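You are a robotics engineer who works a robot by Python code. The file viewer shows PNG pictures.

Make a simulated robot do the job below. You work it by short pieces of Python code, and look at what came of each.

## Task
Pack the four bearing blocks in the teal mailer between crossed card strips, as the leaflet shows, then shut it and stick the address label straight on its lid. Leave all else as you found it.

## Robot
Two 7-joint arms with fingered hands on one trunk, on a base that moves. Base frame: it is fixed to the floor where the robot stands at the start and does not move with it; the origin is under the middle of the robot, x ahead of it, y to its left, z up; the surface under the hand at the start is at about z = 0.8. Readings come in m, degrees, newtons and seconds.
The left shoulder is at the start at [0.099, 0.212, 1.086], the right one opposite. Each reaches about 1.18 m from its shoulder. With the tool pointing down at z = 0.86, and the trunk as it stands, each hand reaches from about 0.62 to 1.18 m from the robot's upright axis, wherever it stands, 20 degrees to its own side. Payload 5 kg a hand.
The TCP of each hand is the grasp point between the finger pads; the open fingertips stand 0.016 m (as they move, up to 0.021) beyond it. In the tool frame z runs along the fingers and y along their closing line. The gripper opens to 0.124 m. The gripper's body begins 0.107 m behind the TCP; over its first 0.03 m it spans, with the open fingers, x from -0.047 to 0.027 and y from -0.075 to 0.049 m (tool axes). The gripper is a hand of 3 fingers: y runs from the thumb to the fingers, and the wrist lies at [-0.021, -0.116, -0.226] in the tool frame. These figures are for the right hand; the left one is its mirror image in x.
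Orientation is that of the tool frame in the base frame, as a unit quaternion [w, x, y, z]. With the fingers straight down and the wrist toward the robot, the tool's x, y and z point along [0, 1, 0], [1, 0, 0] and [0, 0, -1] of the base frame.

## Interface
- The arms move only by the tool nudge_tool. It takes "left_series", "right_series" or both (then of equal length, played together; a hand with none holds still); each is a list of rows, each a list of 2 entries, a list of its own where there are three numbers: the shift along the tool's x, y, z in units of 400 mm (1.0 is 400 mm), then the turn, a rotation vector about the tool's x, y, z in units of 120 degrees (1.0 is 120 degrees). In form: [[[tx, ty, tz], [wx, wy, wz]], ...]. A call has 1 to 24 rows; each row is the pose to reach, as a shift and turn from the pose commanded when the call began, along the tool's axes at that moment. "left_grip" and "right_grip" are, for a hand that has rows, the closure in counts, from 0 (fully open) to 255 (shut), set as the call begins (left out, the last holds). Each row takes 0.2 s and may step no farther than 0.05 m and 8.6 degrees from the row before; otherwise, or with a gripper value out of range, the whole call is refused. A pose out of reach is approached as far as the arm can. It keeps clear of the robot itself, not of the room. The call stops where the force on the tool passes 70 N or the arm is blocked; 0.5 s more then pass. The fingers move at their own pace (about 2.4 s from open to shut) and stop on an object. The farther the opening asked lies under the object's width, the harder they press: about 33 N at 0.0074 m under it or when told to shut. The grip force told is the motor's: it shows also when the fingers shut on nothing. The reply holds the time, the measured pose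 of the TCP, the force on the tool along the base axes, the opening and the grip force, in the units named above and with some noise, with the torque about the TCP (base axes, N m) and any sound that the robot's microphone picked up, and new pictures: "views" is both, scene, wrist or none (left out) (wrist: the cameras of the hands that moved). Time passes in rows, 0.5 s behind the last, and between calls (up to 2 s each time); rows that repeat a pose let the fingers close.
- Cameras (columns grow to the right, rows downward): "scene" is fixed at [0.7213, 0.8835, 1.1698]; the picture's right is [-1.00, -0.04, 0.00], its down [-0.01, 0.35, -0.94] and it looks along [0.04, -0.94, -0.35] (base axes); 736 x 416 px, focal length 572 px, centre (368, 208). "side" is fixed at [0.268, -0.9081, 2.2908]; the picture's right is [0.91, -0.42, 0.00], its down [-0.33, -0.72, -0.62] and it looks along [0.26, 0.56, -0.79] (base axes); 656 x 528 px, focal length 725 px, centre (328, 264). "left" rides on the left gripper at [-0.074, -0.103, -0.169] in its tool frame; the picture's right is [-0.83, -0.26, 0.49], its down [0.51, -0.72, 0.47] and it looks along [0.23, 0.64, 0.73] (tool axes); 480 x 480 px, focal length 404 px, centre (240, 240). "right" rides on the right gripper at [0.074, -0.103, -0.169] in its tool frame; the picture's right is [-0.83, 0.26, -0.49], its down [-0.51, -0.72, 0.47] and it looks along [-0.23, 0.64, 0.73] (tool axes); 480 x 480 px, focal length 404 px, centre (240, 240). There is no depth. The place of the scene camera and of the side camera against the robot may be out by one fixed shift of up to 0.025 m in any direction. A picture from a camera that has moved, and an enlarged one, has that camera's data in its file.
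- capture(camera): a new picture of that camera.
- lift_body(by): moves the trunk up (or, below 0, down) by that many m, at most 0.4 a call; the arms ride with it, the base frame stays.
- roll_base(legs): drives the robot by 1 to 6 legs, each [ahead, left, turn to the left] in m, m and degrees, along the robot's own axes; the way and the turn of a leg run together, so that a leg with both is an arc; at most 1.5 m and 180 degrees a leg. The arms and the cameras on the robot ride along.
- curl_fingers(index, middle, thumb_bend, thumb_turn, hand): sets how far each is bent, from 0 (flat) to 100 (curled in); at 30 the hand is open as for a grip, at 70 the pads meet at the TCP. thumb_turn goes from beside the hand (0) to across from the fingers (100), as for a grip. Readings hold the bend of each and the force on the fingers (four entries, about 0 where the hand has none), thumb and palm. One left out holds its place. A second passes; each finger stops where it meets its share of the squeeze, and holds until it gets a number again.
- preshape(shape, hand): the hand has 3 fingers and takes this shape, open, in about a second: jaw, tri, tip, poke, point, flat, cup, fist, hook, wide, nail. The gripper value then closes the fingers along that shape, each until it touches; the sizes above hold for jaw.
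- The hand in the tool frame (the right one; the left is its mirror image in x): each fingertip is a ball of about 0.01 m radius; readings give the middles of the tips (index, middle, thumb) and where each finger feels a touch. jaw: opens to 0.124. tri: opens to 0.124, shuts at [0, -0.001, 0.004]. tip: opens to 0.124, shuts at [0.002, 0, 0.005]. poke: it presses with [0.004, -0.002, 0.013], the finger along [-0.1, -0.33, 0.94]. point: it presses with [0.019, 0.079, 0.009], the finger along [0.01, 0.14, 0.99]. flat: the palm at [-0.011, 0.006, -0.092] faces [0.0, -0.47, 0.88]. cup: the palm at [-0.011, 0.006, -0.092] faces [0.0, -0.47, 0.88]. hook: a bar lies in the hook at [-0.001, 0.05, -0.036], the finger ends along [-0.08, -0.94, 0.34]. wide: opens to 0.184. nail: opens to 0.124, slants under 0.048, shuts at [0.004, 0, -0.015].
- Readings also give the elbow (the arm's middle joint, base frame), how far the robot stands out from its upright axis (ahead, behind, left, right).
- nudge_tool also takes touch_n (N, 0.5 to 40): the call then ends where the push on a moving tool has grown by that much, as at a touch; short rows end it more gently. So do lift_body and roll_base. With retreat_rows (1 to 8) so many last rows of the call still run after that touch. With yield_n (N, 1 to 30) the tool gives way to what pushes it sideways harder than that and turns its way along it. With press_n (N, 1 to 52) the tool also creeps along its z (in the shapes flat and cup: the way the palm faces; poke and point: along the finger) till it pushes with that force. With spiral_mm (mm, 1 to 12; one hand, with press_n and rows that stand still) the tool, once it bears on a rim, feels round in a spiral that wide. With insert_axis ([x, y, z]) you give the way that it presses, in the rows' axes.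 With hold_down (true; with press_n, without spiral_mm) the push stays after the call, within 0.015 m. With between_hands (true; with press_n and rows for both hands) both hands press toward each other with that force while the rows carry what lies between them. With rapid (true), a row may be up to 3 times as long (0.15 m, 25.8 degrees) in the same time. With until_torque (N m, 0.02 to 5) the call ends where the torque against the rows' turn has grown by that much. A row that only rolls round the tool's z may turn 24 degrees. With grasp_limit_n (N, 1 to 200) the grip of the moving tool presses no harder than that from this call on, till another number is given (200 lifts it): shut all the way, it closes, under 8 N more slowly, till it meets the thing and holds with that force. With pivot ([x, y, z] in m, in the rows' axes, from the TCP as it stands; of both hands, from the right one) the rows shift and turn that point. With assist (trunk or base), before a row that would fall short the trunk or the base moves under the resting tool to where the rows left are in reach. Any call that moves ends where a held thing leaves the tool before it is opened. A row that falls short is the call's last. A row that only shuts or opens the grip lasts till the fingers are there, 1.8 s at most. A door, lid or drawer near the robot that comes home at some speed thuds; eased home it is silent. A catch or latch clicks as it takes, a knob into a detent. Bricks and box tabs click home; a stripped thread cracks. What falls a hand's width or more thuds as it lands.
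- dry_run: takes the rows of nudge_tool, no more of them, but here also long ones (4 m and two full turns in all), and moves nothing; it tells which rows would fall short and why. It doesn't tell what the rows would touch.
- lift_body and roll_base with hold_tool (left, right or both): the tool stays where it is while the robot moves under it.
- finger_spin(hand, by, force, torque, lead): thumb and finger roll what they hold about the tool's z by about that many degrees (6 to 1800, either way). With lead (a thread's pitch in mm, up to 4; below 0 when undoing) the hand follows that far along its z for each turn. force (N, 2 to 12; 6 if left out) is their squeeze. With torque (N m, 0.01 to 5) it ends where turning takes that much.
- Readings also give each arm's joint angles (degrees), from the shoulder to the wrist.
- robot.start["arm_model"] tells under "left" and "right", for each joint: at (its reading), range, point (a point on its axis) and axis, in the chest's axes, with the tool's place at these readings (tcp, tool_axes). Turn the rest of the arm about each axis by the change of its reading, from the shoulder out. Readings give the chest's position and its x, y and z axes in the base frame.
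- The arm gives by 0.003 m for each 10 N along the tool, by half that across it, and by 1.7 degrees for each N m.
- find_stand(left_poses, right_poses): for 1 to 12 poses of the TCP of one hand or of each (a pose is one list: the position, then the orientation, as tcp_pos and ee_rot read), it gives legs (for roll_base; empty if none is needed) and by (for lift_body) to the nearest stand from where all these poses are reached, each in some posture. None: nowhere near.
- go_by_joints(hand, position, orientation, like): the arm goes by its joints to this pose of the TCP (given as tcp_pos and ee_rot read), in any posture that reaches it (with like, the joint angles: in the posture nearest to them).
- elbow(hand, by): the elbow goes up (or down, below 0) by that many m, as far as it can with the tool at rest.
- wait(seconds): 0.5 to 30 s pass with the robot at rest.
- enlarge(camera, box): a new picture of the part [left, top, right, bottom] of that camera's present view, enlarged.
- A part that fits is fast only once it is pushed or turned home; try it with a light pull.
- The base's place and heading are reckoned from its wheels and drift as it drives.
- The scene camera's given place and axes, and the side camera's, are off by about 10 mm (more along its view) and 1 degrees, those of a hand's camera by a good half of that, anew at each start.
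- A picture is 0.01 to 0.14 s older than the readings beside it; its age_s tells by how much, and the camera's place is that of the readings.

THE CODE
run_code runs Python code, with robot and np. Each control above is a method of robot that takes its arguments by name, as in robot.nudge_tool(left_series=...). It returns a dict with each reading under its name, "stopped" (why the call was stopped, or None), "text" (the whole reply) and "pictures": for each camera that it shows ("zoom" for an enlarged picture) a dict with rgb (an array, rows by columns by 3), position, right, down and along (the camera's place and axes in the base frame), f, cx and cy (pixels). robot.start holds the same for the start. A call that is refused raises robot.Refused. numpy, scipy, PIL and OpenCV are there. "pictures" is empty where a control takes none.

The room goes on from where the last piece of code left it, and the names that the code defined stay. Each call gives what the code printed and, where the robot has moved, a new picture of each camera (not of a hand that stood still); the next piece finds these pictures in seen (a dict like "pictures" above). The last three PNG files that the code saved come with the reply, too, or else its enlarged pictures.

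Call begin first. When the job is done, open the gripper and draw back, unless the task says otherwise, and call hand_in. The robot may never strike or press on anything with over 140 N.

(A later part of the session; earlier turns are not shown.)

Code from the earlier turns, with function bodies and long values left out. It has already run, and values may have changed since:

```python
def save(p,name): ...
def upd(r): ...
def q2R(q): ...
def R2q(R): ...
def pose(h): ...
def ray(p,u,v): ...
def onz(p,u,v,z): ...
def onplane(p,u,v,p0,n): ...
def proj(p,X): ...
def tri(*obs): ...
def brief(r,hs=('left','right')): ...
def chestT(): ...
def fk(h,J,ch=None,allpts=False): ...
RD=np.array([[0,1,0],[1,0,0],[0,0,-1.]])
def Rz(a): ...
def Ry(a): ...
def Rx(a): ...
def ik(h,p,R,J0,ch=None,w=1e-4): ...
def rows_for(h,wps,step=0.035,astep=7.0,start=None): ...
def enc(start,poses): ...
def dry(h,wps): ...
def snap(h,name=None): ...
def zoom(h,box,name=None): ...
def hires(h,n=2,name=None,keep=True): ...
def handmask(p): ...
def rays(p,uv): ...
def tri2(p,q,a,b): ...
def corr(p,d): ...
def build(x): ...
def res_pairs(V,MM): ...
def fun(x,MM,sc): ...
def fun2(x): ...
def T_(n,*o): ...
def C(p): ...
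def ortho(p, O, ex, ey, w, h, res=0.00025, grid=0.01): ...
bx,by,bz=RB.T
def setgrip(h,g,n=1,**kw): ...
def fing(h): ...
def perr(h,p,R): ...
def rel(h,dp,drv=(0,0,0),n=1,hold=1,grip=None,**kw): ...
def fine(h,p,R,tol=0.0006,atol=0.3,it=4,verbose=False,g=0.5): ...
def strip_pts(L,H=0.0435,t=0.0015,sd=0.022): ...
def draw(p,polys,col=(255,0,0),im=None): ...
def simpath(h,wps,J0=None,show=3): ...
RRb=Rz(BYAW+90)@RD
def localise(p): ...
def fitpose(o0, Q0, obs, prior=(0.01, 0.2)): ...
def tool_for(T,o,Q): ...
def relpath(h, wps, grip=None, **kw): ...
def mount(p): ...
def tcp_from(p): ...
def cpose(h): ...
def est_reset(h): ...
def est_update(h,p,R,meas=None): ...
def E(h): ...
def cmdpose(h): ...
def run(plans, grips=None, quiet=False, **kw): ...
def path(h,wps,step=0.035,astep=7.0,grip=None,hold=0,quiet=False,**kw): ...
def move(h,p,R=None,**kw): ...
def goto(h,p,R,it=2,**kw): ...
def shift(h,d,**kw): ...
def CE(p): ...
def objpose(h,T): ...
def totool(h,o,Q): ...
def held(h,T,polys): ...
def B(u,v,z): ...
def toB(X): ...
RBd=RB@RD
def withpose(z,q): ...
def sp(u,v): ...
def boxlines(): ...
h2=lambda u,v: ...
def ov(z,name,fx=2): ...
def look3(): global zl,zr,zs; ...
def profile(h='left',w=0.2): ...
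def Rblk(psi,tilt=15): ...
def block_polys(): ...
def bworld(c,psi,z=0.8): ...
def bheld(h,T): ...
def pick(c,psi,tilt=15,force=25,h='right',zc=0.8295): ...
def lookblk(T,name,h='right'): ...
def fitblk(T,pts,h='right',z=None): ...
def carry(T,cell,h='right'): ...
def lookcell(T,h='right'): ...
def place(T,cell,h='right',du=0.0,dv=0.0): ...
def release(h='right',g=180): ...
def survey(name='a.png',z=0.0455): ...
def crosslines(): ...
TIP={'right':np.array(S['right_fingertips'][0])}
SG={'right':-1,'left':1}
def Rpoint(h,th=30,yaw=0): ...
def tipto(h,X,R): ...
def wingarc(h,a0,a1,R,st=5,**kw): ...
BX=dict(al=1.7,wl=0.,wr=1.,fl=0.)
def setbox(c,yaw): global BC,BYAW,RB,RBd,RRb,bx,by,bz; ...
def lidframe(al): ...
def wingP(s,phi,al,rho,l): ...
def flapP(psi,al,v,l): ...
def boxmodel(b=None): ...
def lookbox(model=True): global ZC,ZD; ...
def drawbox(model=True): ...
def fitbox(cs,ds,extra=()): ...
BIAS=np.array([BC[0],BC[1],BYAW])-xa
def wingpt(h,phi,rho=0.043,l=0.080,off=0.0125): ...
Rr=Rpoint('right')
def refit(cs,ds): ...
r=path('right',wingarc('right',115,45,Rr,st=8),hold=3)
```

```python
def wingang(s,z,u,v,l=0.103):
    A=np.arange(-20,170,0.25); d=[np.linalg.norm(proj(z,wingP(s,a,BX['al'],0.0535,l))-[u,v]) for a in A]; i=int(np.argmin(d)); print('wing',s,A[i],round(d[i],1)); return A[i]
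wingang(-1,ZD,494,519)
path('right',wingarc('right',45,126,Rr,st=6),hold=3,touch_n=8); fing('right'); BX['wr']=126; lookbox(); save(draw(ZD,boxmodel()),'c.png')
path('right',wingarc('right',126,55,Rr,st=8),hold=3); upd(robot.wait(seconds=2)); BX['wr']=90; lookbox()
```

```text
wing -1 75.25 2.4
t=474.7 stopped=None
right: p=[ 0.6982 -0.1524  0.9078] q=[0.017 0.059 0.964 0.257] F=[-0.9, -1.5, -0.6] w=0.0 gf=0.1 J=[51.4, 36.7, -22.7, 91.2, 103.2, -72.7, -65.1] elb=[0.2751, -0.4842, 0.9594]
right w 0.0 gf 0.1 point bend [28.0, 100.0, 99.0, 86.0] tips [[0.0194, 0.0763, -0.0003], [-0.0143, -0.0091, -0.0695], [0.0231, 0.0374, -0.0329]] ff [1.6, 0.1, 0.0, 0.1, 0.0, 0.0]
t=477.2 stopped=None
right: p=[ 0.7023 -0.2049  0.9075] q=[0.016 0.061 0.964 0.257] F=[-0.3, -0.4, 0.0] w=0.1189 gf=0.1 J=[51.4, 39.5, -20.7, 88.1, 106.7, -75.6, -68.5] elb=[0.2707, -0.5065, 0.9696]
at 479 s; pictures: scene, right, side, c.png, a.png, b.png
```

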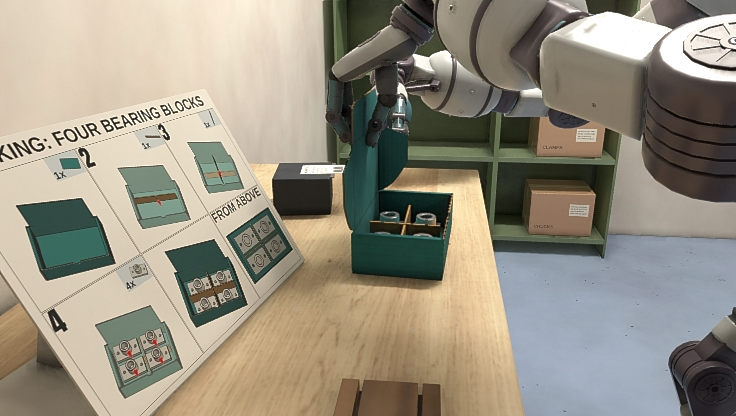

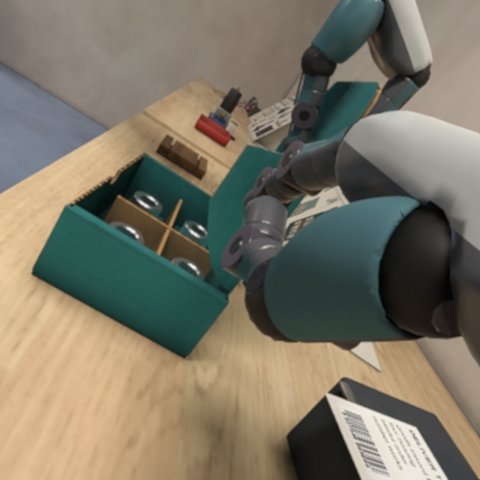

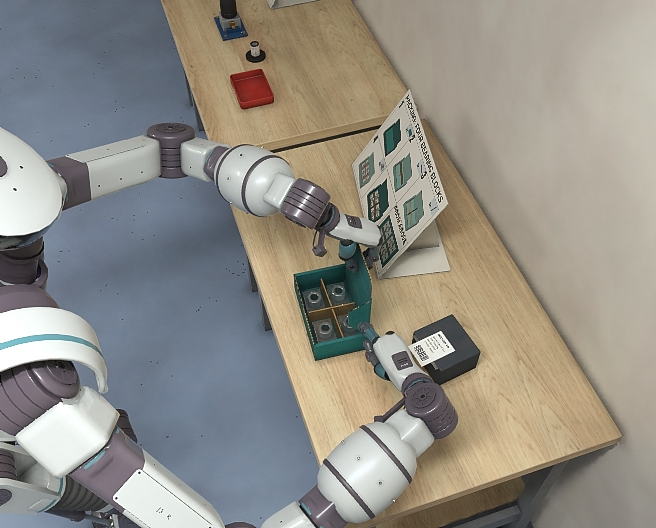

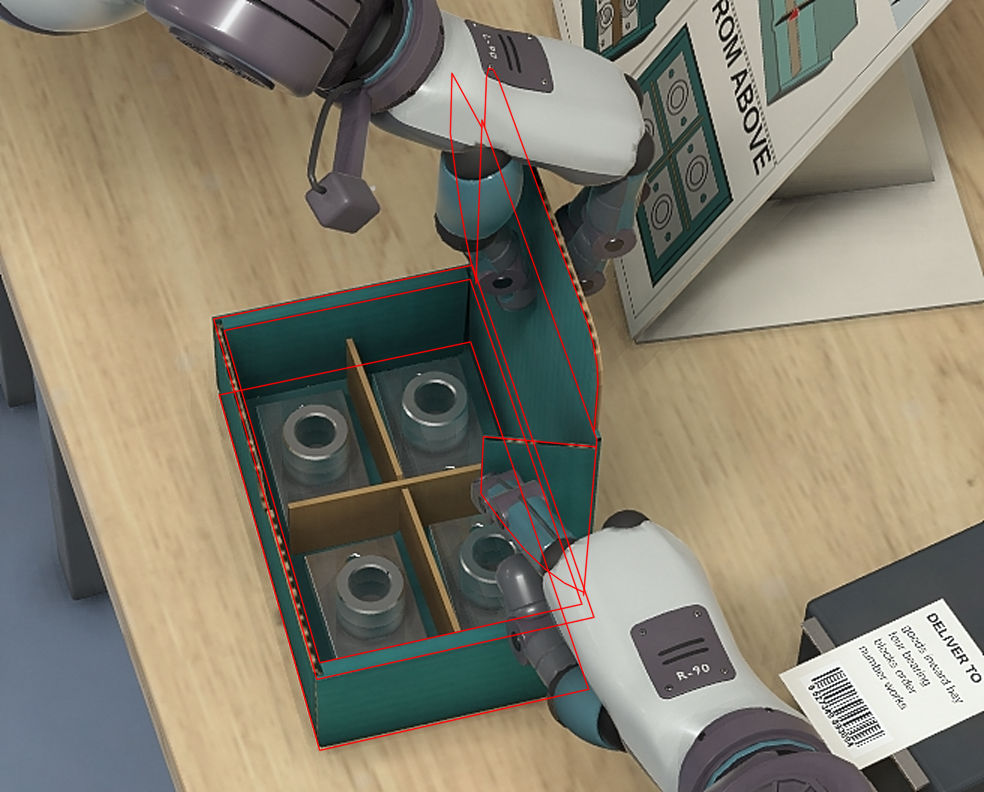

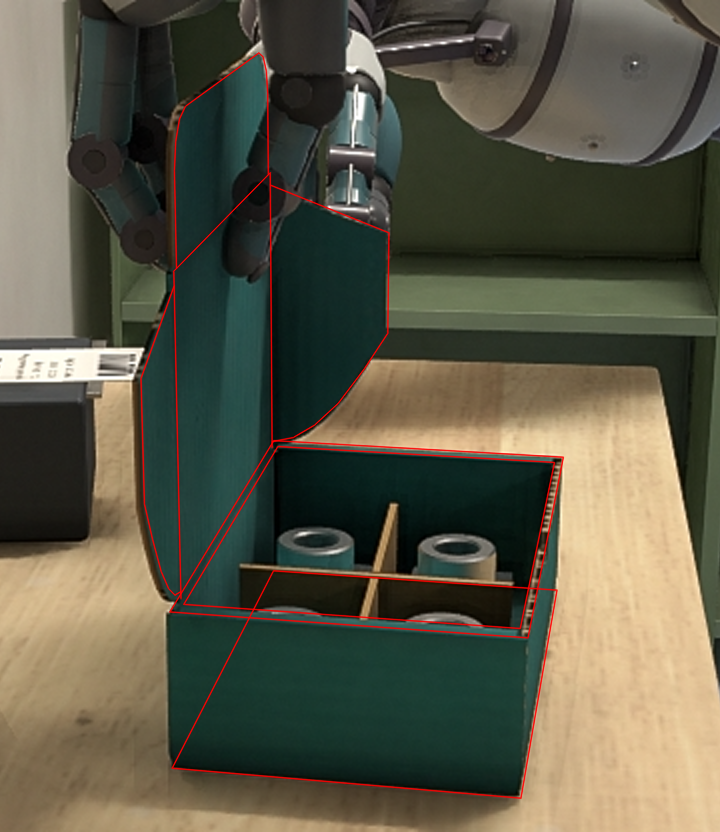

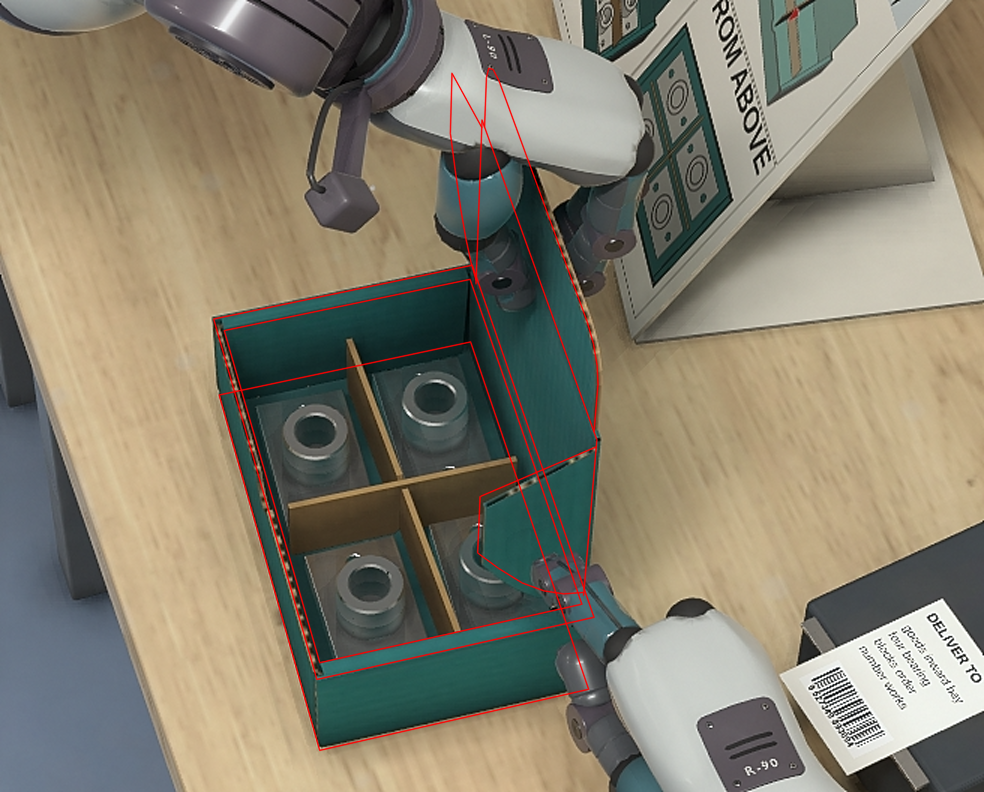

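```python
BX['wr']=wingang(-1,ZD,484,504)
shift('right',-by*0.06,quiet=True); shift('right',[-0.03,-0.03,0.16],quiet=True)
upd(robot.preshape(shape='jaw',hand='right'))
shift('left',[0,0,0.003],quiet=True,hold=1); setgrip('left',185); est_reset('left')
shift('left',[0,0,0.11],step=0.02,quiet=True)
Rl=Rpoint('left')
path('left',[([0.74,0.20,1.12],RBd),([0.76,0.26,1.04],Rl)],quiet=True)
upd(robot.preshape(shape='point',hand='left')); upd(robot.wait(seconds=1)); fing('left')
TIP['left']=np.array([-0.0192,0.0775,0.0])
BX['al']=0.5
lookbox()
```

```text
wing -1 85.25 1.0
left w 0.1191 gf 0.1 point bend [28.0, 100.0, 100.0, 87.0] tips [[-0.0187, 0.0771, -0.0003], [0.0142, -0.0086, -0.0694], [-0.0228, 0.0374, -0.0328]] ff [0.1, 0.0, 0.0, 0.0, 0.0, 0.0]
at 494 s; pictures: scene, right, left, side, a.png, b.png
```

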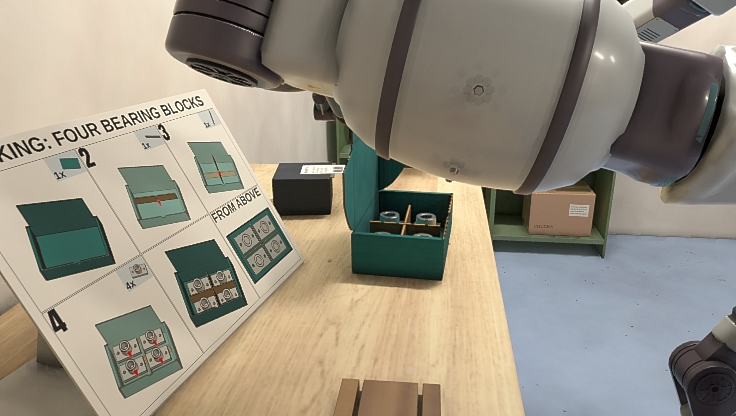

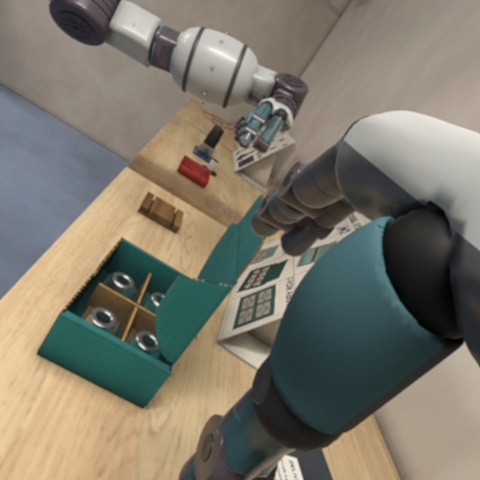

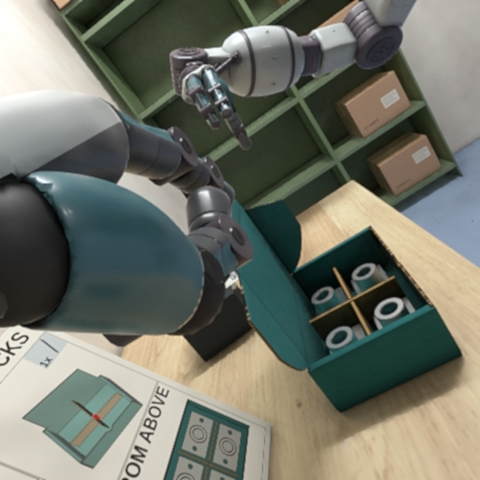

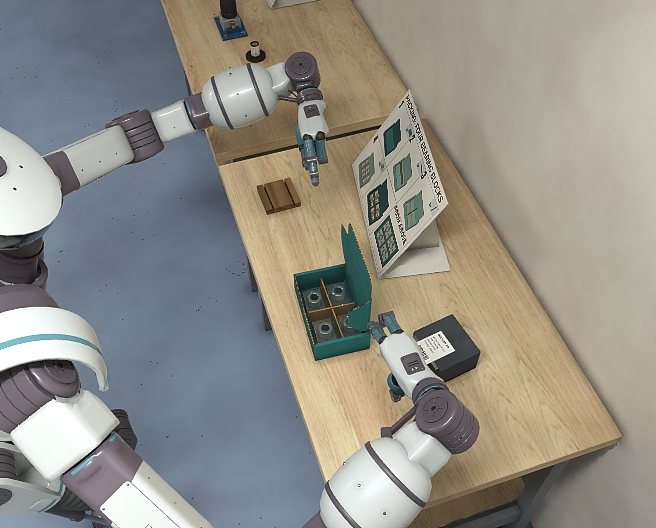

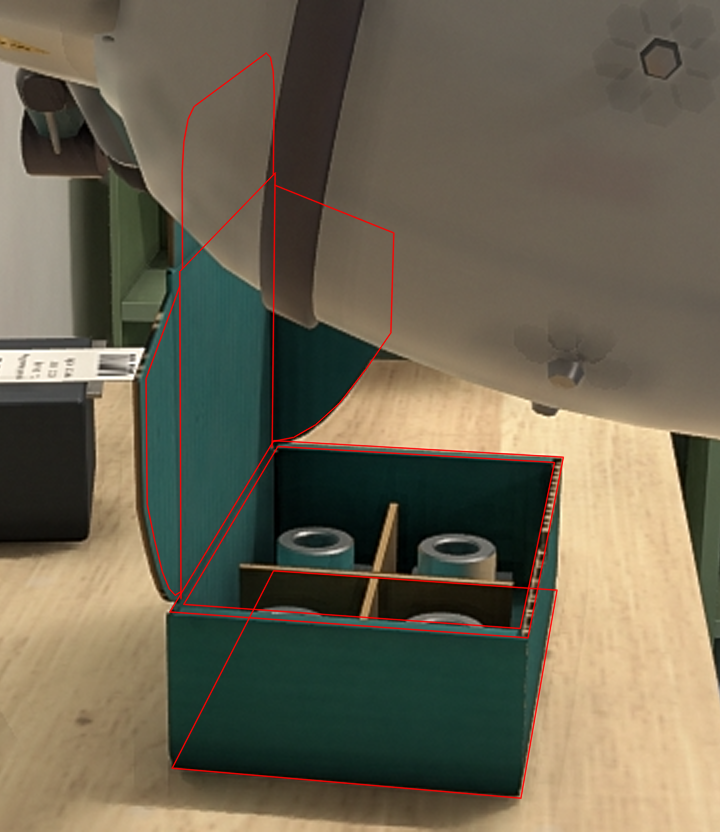

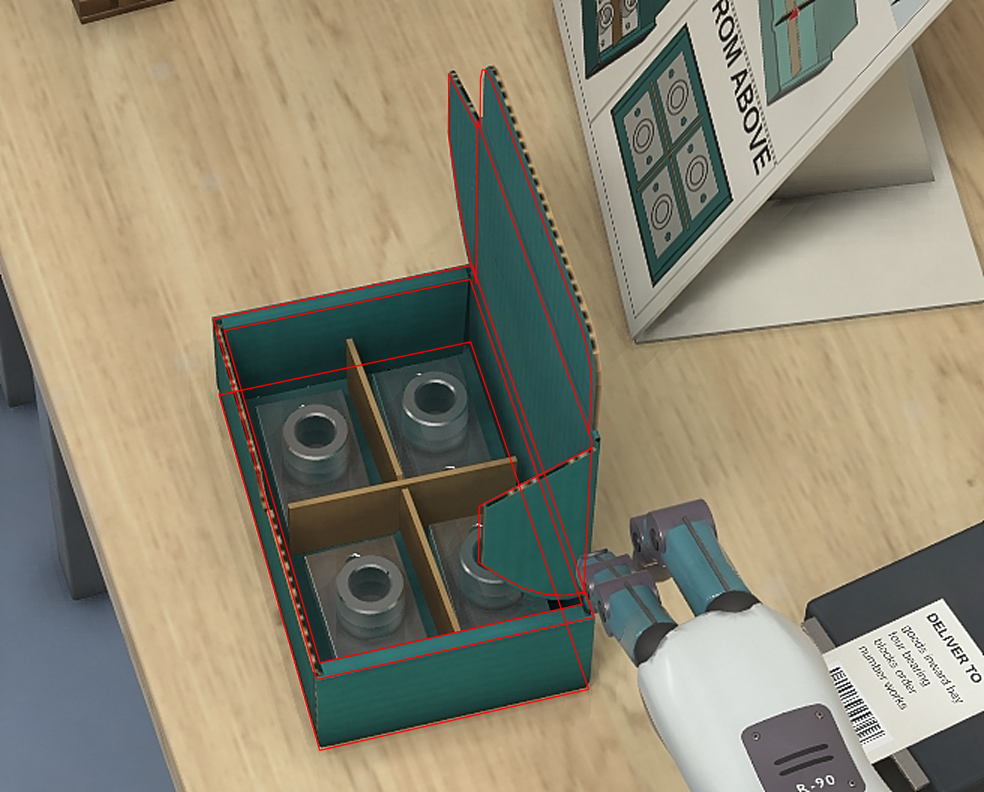

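```python
BX['al']=-0.3
pH=B(0.0685,0.015,0.986)
wps=[([0.68,-0.20,1.13],Rz(30)@RD),(pH+[0,0,0.12],RBd)]
dry('right',wps+[(pH,RBd)])
path('right',wps,grip=185); goto('right',pH+[0,0,0.10],RBd,quiet=True)
r=goto('right',pH,RBd,step=0.01,touch_n=3)
if not r['stopped']:
    r=setgrip('right',255,grasp_limit_n=25); setgrip('right',255,n=2); fing('right')
    r=shift('right',[0,0,-0.003],hold=3)
    X0=wingpt('left',-15)
    wps=[tipto('left',X0+by*0.05+[0,0,0.06],Rl),tipto('left',X0+by*0.04,Rl),tipto('left',X0,Rl)]
    dry('left',wps); path('left',wps[:2],quiet=True); r=path('left',wps[2:],step=0.01,touch_n=3)
lookbox()
```

```text
every row is in reach
right fingertips at the last pose, as now bent (base frame): [[0.82, -0.001, 0.982], [0.817, -0.024, 0.981], [0.677, 0.016, 0.984]]
t=497.9 stopped=None
right: p=[0.7491 0.0031 1.1048] q=[ 0.001  0.767  0.642 -0.002] F=[-0.2, 0.0, 0.7] w=0.0354 gf=0.0 J=[88.8, 21.1, -54.5, 105.7, 33.6, -109.9, 65.8] elb=[0.4852, -0.3566, 1.1217]
t=504.2 stopped=None
right: p=[0.7466 0.0032 0.9857] q=[-0.002  0.767  0.641 -0.001] F=[0.9, 0.5, 0.1] w=0.0354 gf=0.0 J=[80.5, 23.4, -59.1, 105.6, 27.4, -101.2, 68.4] elb=[0.4513, -0.3753, 1.0648]
right w 0.0003 gf 24.4 jaw bend [71.0, 71.0, 69.0, 100.0] tips [[0.0077, 0.0062, 0.004], [-0.0147, 0.0078, 0.005], [0.0006, -0.011, 0.0024]] ff [12.5, 8.4, 0.1, 0.1, 20.8, 0.0]
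t=509.3 stopped=None
right: p=[0.7484 0.004  0.9847] q=[0.    0.768 0.641 0.004] F=[0.8, -0.1, 2.5] w=0.0004 gf=24.3 J=[80.4, 23.4, -59.3, 105.5, 26.8, -100.8, 68.4] elb=[0.4495, -0.3741, 1.0616]
every row is in reach
left fingertips at the last pose, as now bent (base frame): [[0.792, 0.118, 0.946], [0.844, 0.22, 0.964], [0.797, 0.169, 0.955]]
t=513.0 stopped=None
left: p=[0.8208 0.1795 0.9082] q=[ 0.257  0.962 -0.085 -0.021] F=[0.5, 0.4, 0.2] w=0.1191 gf=0.0 J=[79.7, 27.7, -42.8, 46.9, 115.9, -92.7, -91.7] elb=[0.4352, 0.4124, 1.0693]
at 513 s; pictures: scene, right, left, side, a.png, b.png
```

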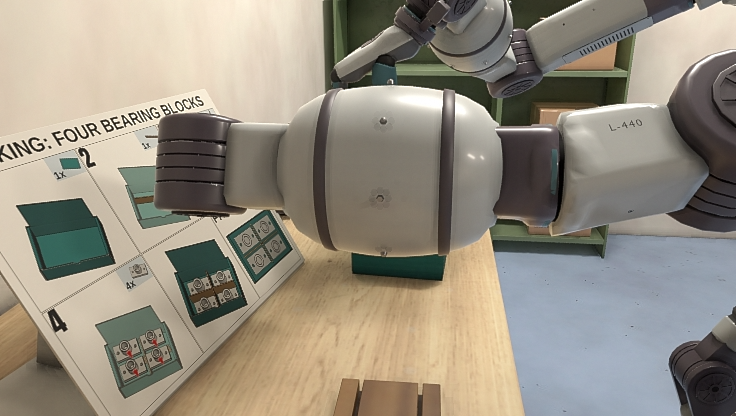

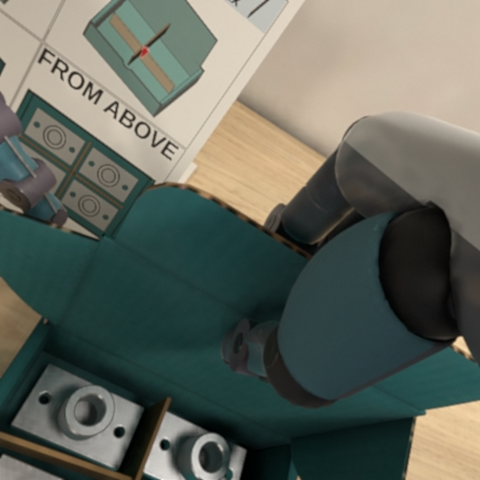

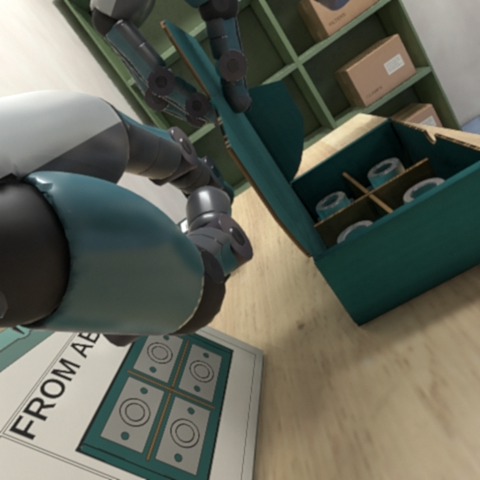

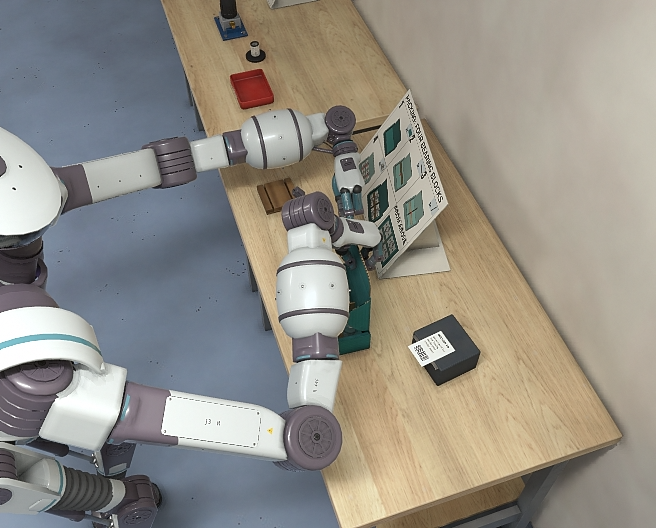

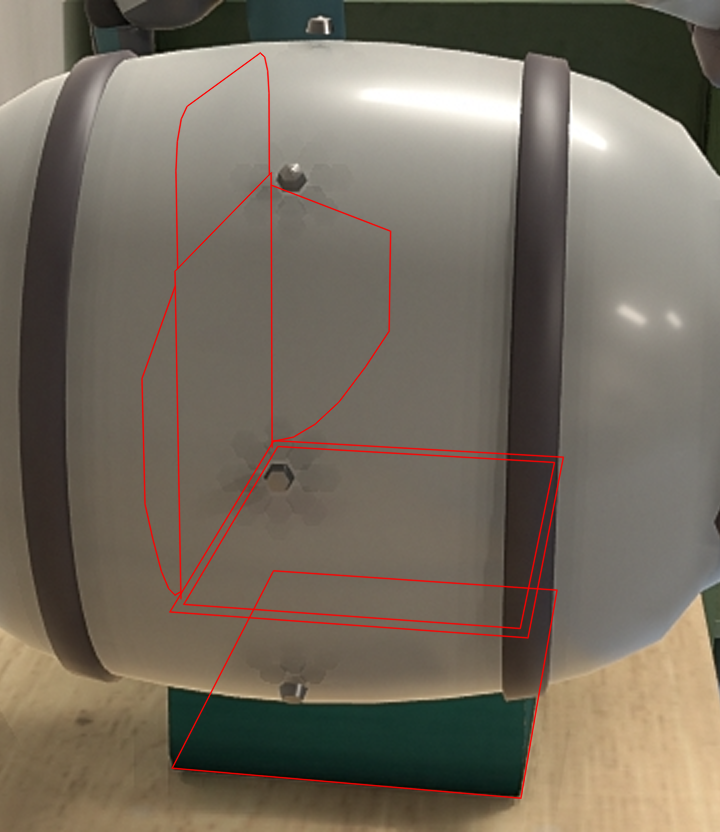

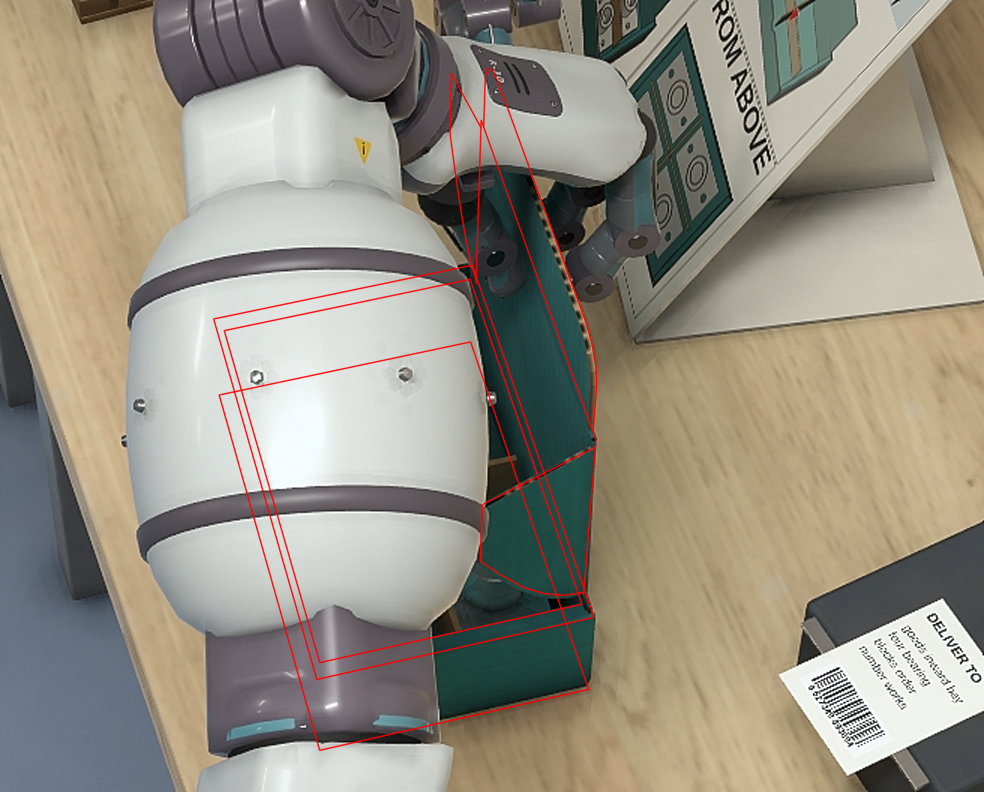

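```python
shift('right',[0,0,-0.001],hold=2,quiet=True)
r=path('left',wingarc('left',-12,65,Rl),hold=3,touch_n=8); fing('left'); BX['wl']=65; lookbox()
def lookhand(h,box=(0,0,480,480),name='c.png',model=True):
    z=ov(CE(zoom(h,box)),''); save(draw(z,boxmodel() if model else []),name); return z
ZR=lookhand('right',(0,160,320,480))
```

```text
t=517.9 stopped=None
left: p=[0.7649 0.1823 0.9086] q=[ 0.257  0.962 -0.088 -0.022] F=[0.5, 2.4, -0.5] w=0.0 gf=0.0 J=[72.0, 34.0, -40.1, 63.2, 117.0, -89.1, -85.7] elb=[0.3861, 0.4614, 1.0429]
left w 0.0 gf 0.0 point bend [28.0, 100.0, 100.0, 87.0] tips [[-0.0184, 0.0784, -0.0002], [0.0142, -0.0086, -0.0694], [-0.0227, 0.0365, -0.0333]] ff [2.1, 0.0, 0.0, 0.1, 0.0, 0.1]
at 518 s; pictures: scene, left, side, a.png, b.png, c.png
```

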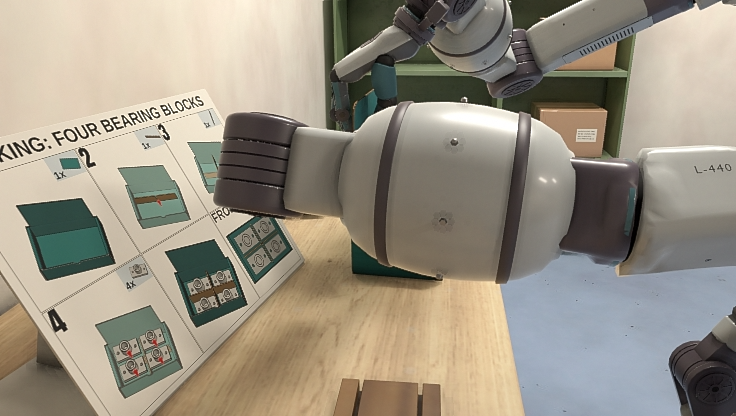

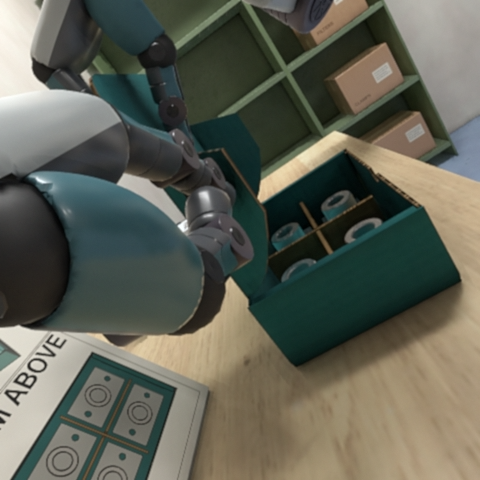

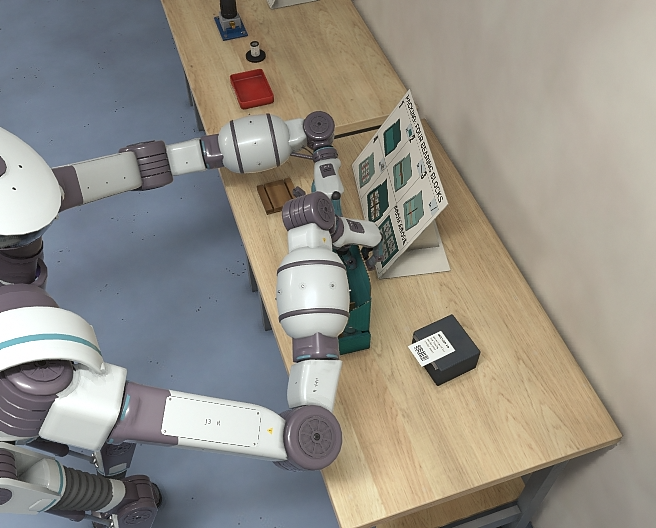

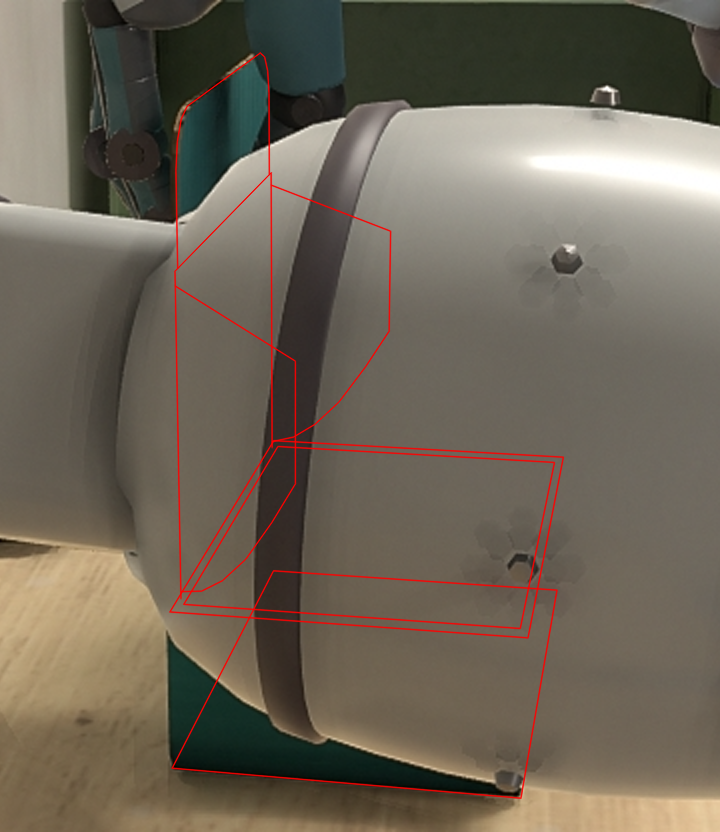

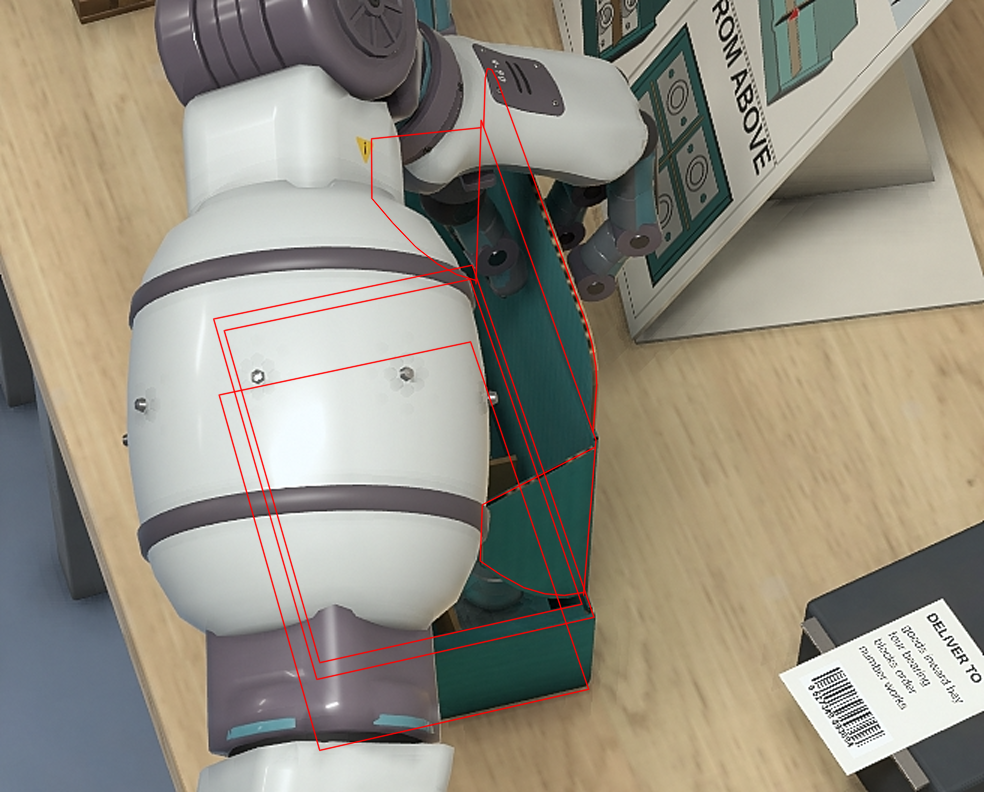

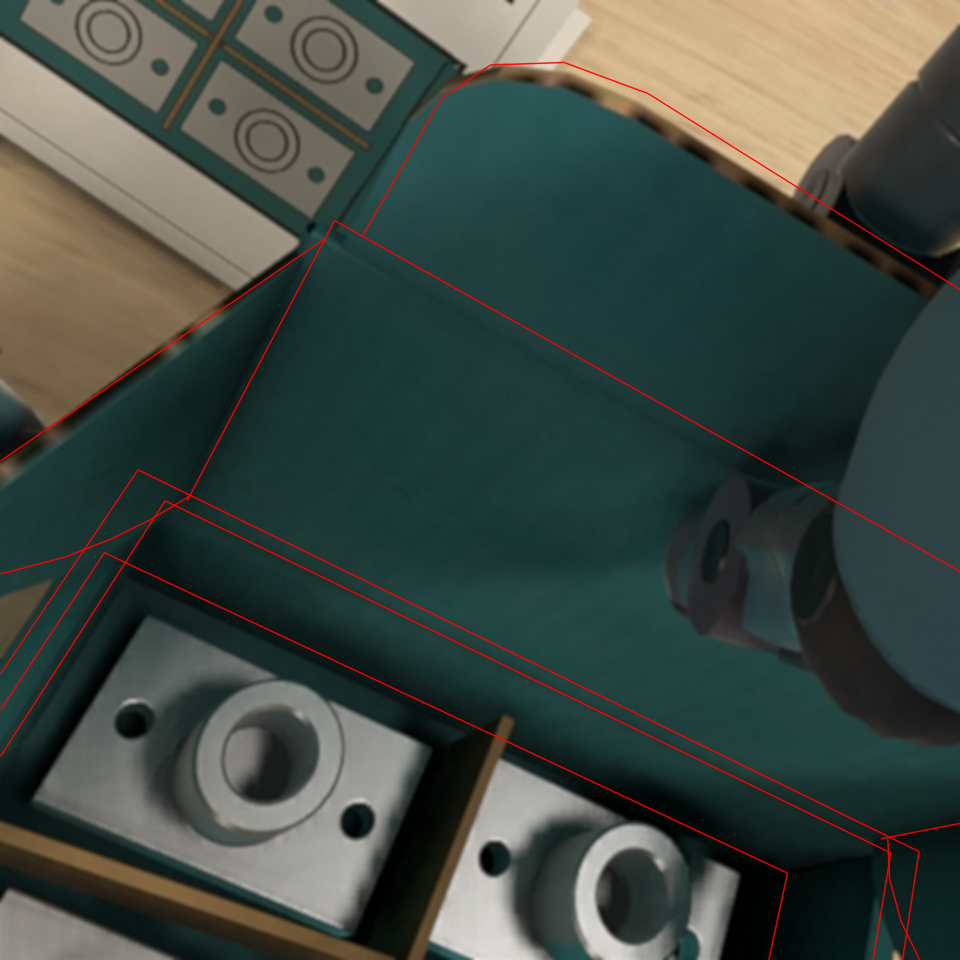

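```python
r=path('left',wingarc('left',65,126,Rl),hold=3,touch_n=8); fing('left'); BX['wl']=126
ZR=lookhand('right',(0,160,320,480),'a.png')
path('left',wingarc('left',126,50,Rl,st=8),hold=3); upd(robot.wait(seconds=1)); BX['wl']=86
ZR=lookhand('right',(0,160,320,480),'b.png'); ZL=lookhand('left',(160,60,480,380),'c.png')
```

```text
t=521.3 stopped=None
left: p=[0.7465 0.1392 0.9098] q=[ 0.259  0.961 -0.09  -0.023] F=[0.9, 1.5, 0.1] w=0.0 gf=0.0 J=[70.1, 33.9, -41.0, 69.6, 116.8, -84.8, -82.2] elb=[0.3771, 0.4586, 1.0267]
left w 0.0 gf 0.0 point bend [28.0, 100.0, 100.0, 87.0] tips [[-0.0184, 0.0784, -0.0002], [0.0142, -0.0086, -0.0694], [-0.0227, 0.0365, -0.0333]] ff [1.9, 0.0, 0.2, 0.0, 0.0, 0.0]
t=523.9 stopped=None
left: p=[0.775  0.1861 0.9081] q=[ 0.257  0.962 -0.088 -0.022] F=[-0.5, 0.2, 0.5] w=0.0 gf=0.0 J=[73.6, 33.6, -41.3, 60.5, 117.7, -89.7, -87.1] elb=[0.397, 0.4584, 1.0489]
at 525 s; pictures: scene, left, side, a.png, b.png, c.png
```

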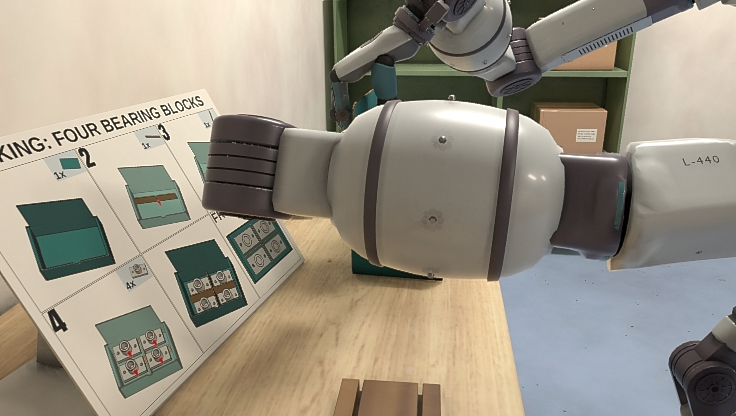

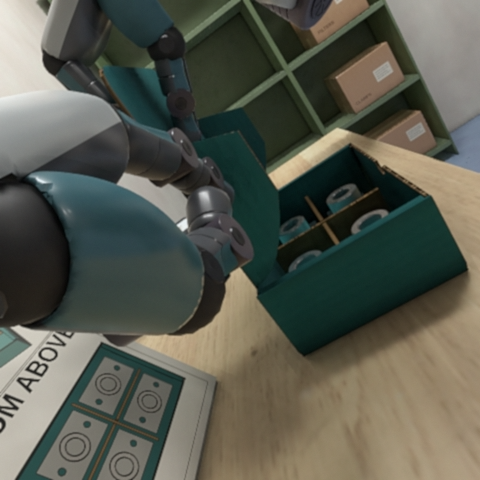

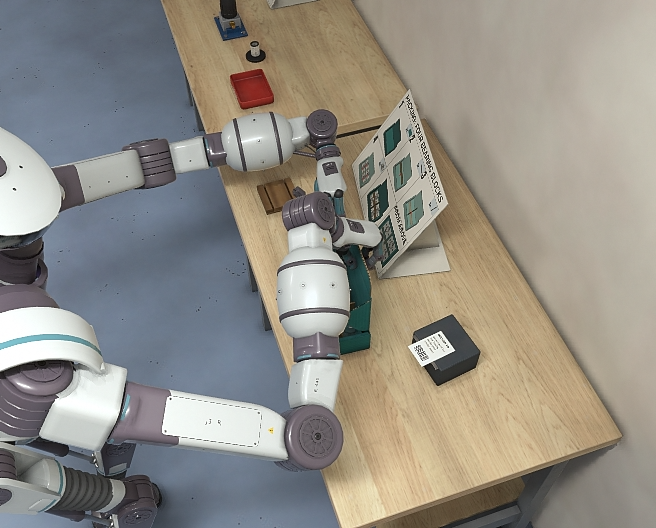

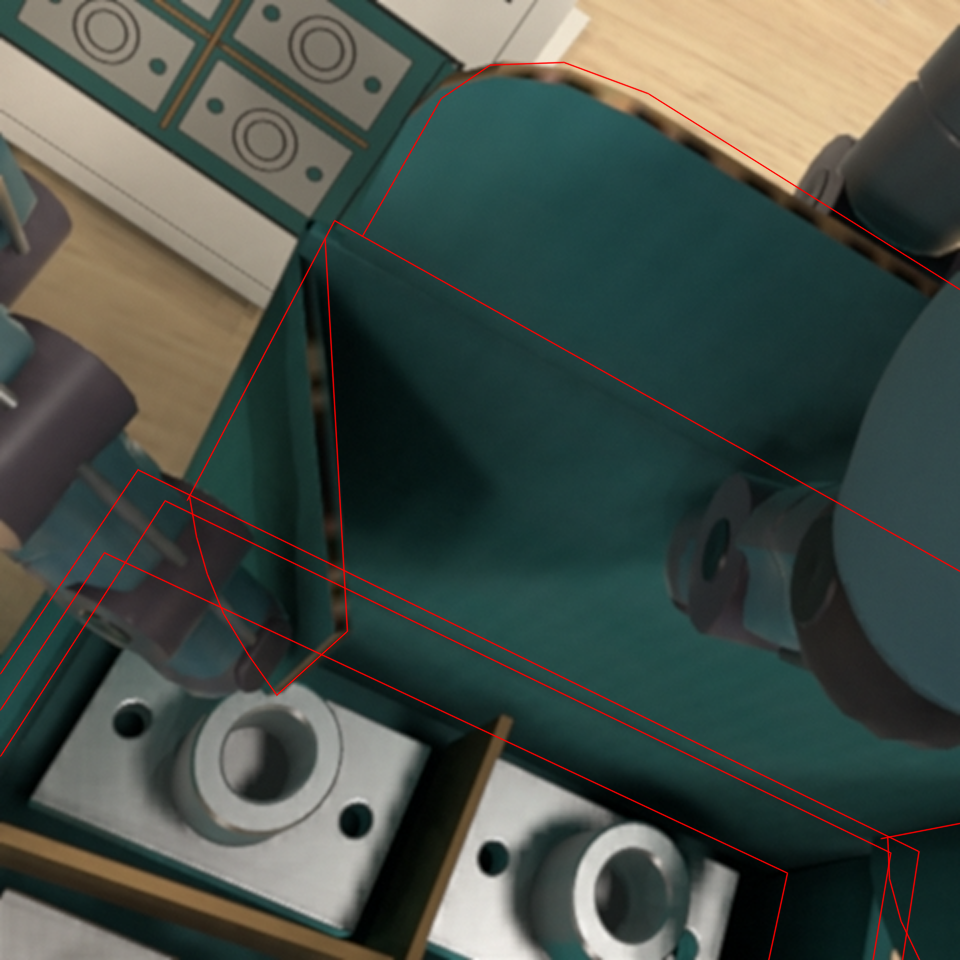

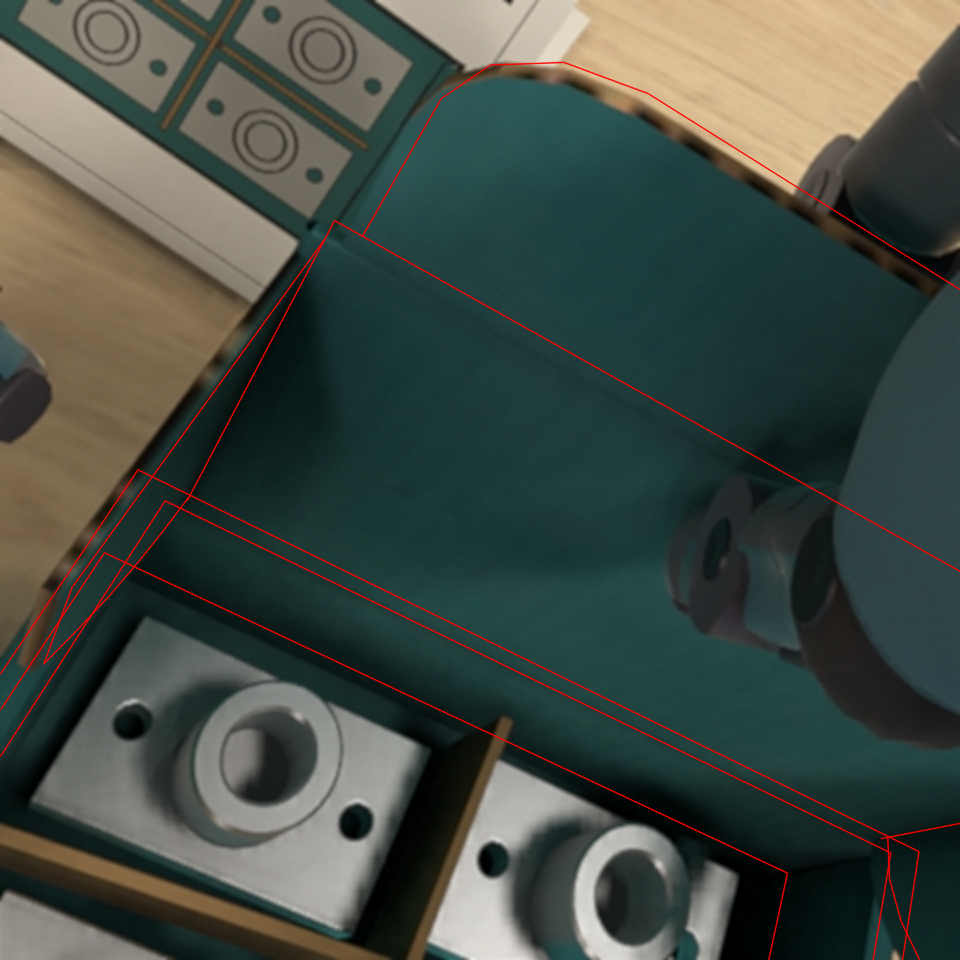

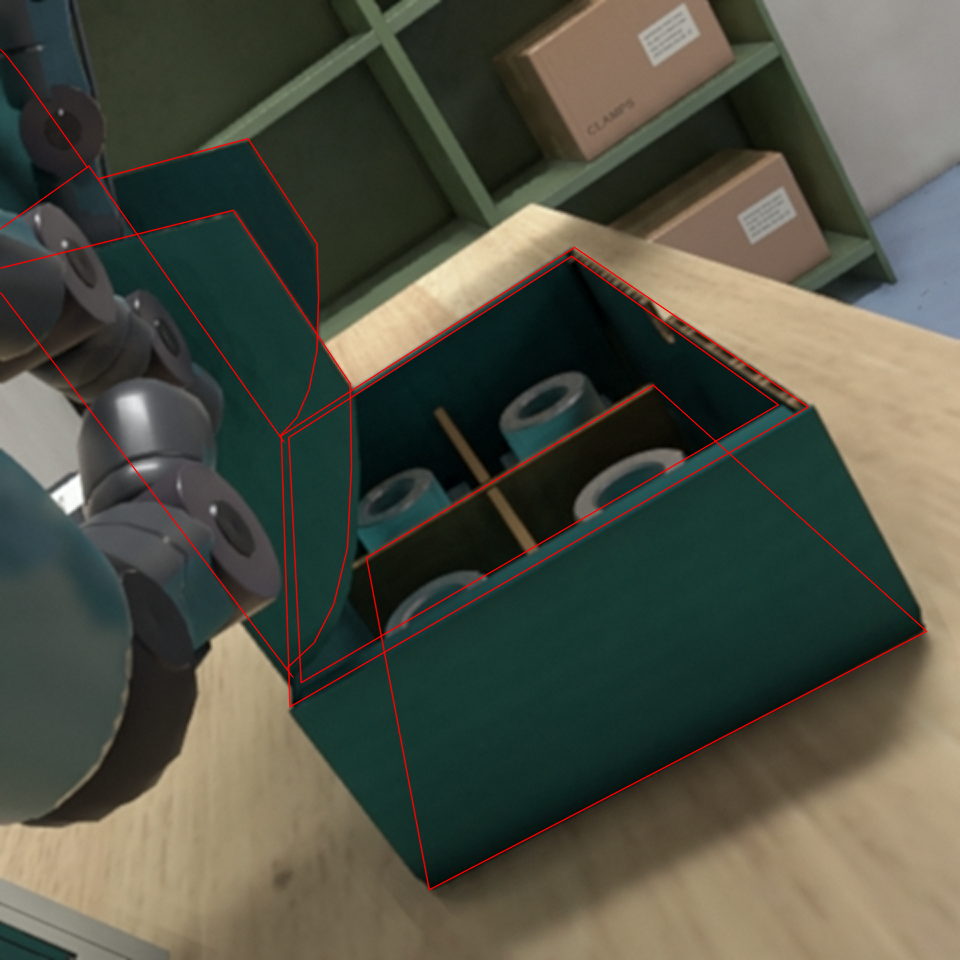

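```python
BX['wl']=85
shift('right',[0,0,0.004],quiet=True,hold=1); setgrip('right',185); est_reset('right')
shift('right',[0,0,0.11],step=0.02,quiet=True)
move('right',B(0.05,-0.14,1.14),RRb,quiet=True)
upd(robot.preshape(shape='point',hand='right'))
Rb=Rpoint('left',55,55)
o,d,n=lidframe(0); Xb=o+d*0.112-n*0.0105+by*0.005
wl=[tipto('left',B(0.0,0.19,0.98),Rl),tipto('left',B(-0.06,0.12,0.99),Rpoint('left',45,35)),tipto('left',Xb-bx*0.07+by*0.03,Rb),tipto('left',Xb-bx*0.015,Rb)]
dry('left',wl); simpath('left',wl,show=4)
def flappt(psi,al,l=0.045,v=-0.015,off=0.013):
    o,d,n=lidframe(al); a=np.radians(psi); return flapP(psi,al,v,l)+off*(np.cos(a)*n+np.sin(a)*d)
Rf=Rpoint('right',5)
wr=[tipto('right',flappt(-15,0)+[0,0,0.06],Rf),tipto('right',flappt(-15,0),Rf)]
dry('right',wr+[tipto('right',flappt(a,0),Rf) for a in(30,60,90,130)]); simpath('right',wr)
lookbox()
```

```text
every row is in reach
left fingertips at the last pose, as now bent (base frame): [[0.72, -0.001, 0.978], [0.668, 0.099, 0.947], [0.682, 0.032, 0.964]]
0 [0.759  0.2194 0.9243] [ 73.  37. -40.  64. 119. -91. -86.] 0.0 [0.3789 0.4824 1.0519]
4 [0.6786 0.2128 0.9376] [ 49.  50. -28.  93. 126. -62. -76.] 0.0 [0.2301 0.5686 1.0148]
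8 [0.647  0.118  0.9217] [ 30.  48. -26. 114. 118. -18. -72.] 0.0 [0.1319 0.557  0.961 ]
11 [0.7016 0.0438 0.915 ] [ 43.  44. -43. 110. 114.  -1. -69.] 0.0 [0.2057 0.5279 0.9563]
every row is in reach
right fingertips at the last pose, as now bent (base frame): [[0.699, -0.015, 0.979], [0.715, -0.114, 1.035], [0.686, -0.058, 1.006]]
0 [ 0.7245 -0.1327  1.1224] [ 85.  39. -41.  96.  91. -88. -31.] 0.0 [ 0.416  -0.4921  1.1291]
3 [ 0.7696 -0.1092  1.0582] [ 82.  35. -42.  89.  89. -83. -38.] 0.0 [ 0.4223 -0.4643  1.0993]
4 [ 0.7696 -0.1092  1.0282] [ 80.  35. -43.  89.  88. -81. -40.] 0.0 [ 0.4147 -0.465   1.086 ]
at 534 s; pictures: scene, right, side, a.png, b.png
```

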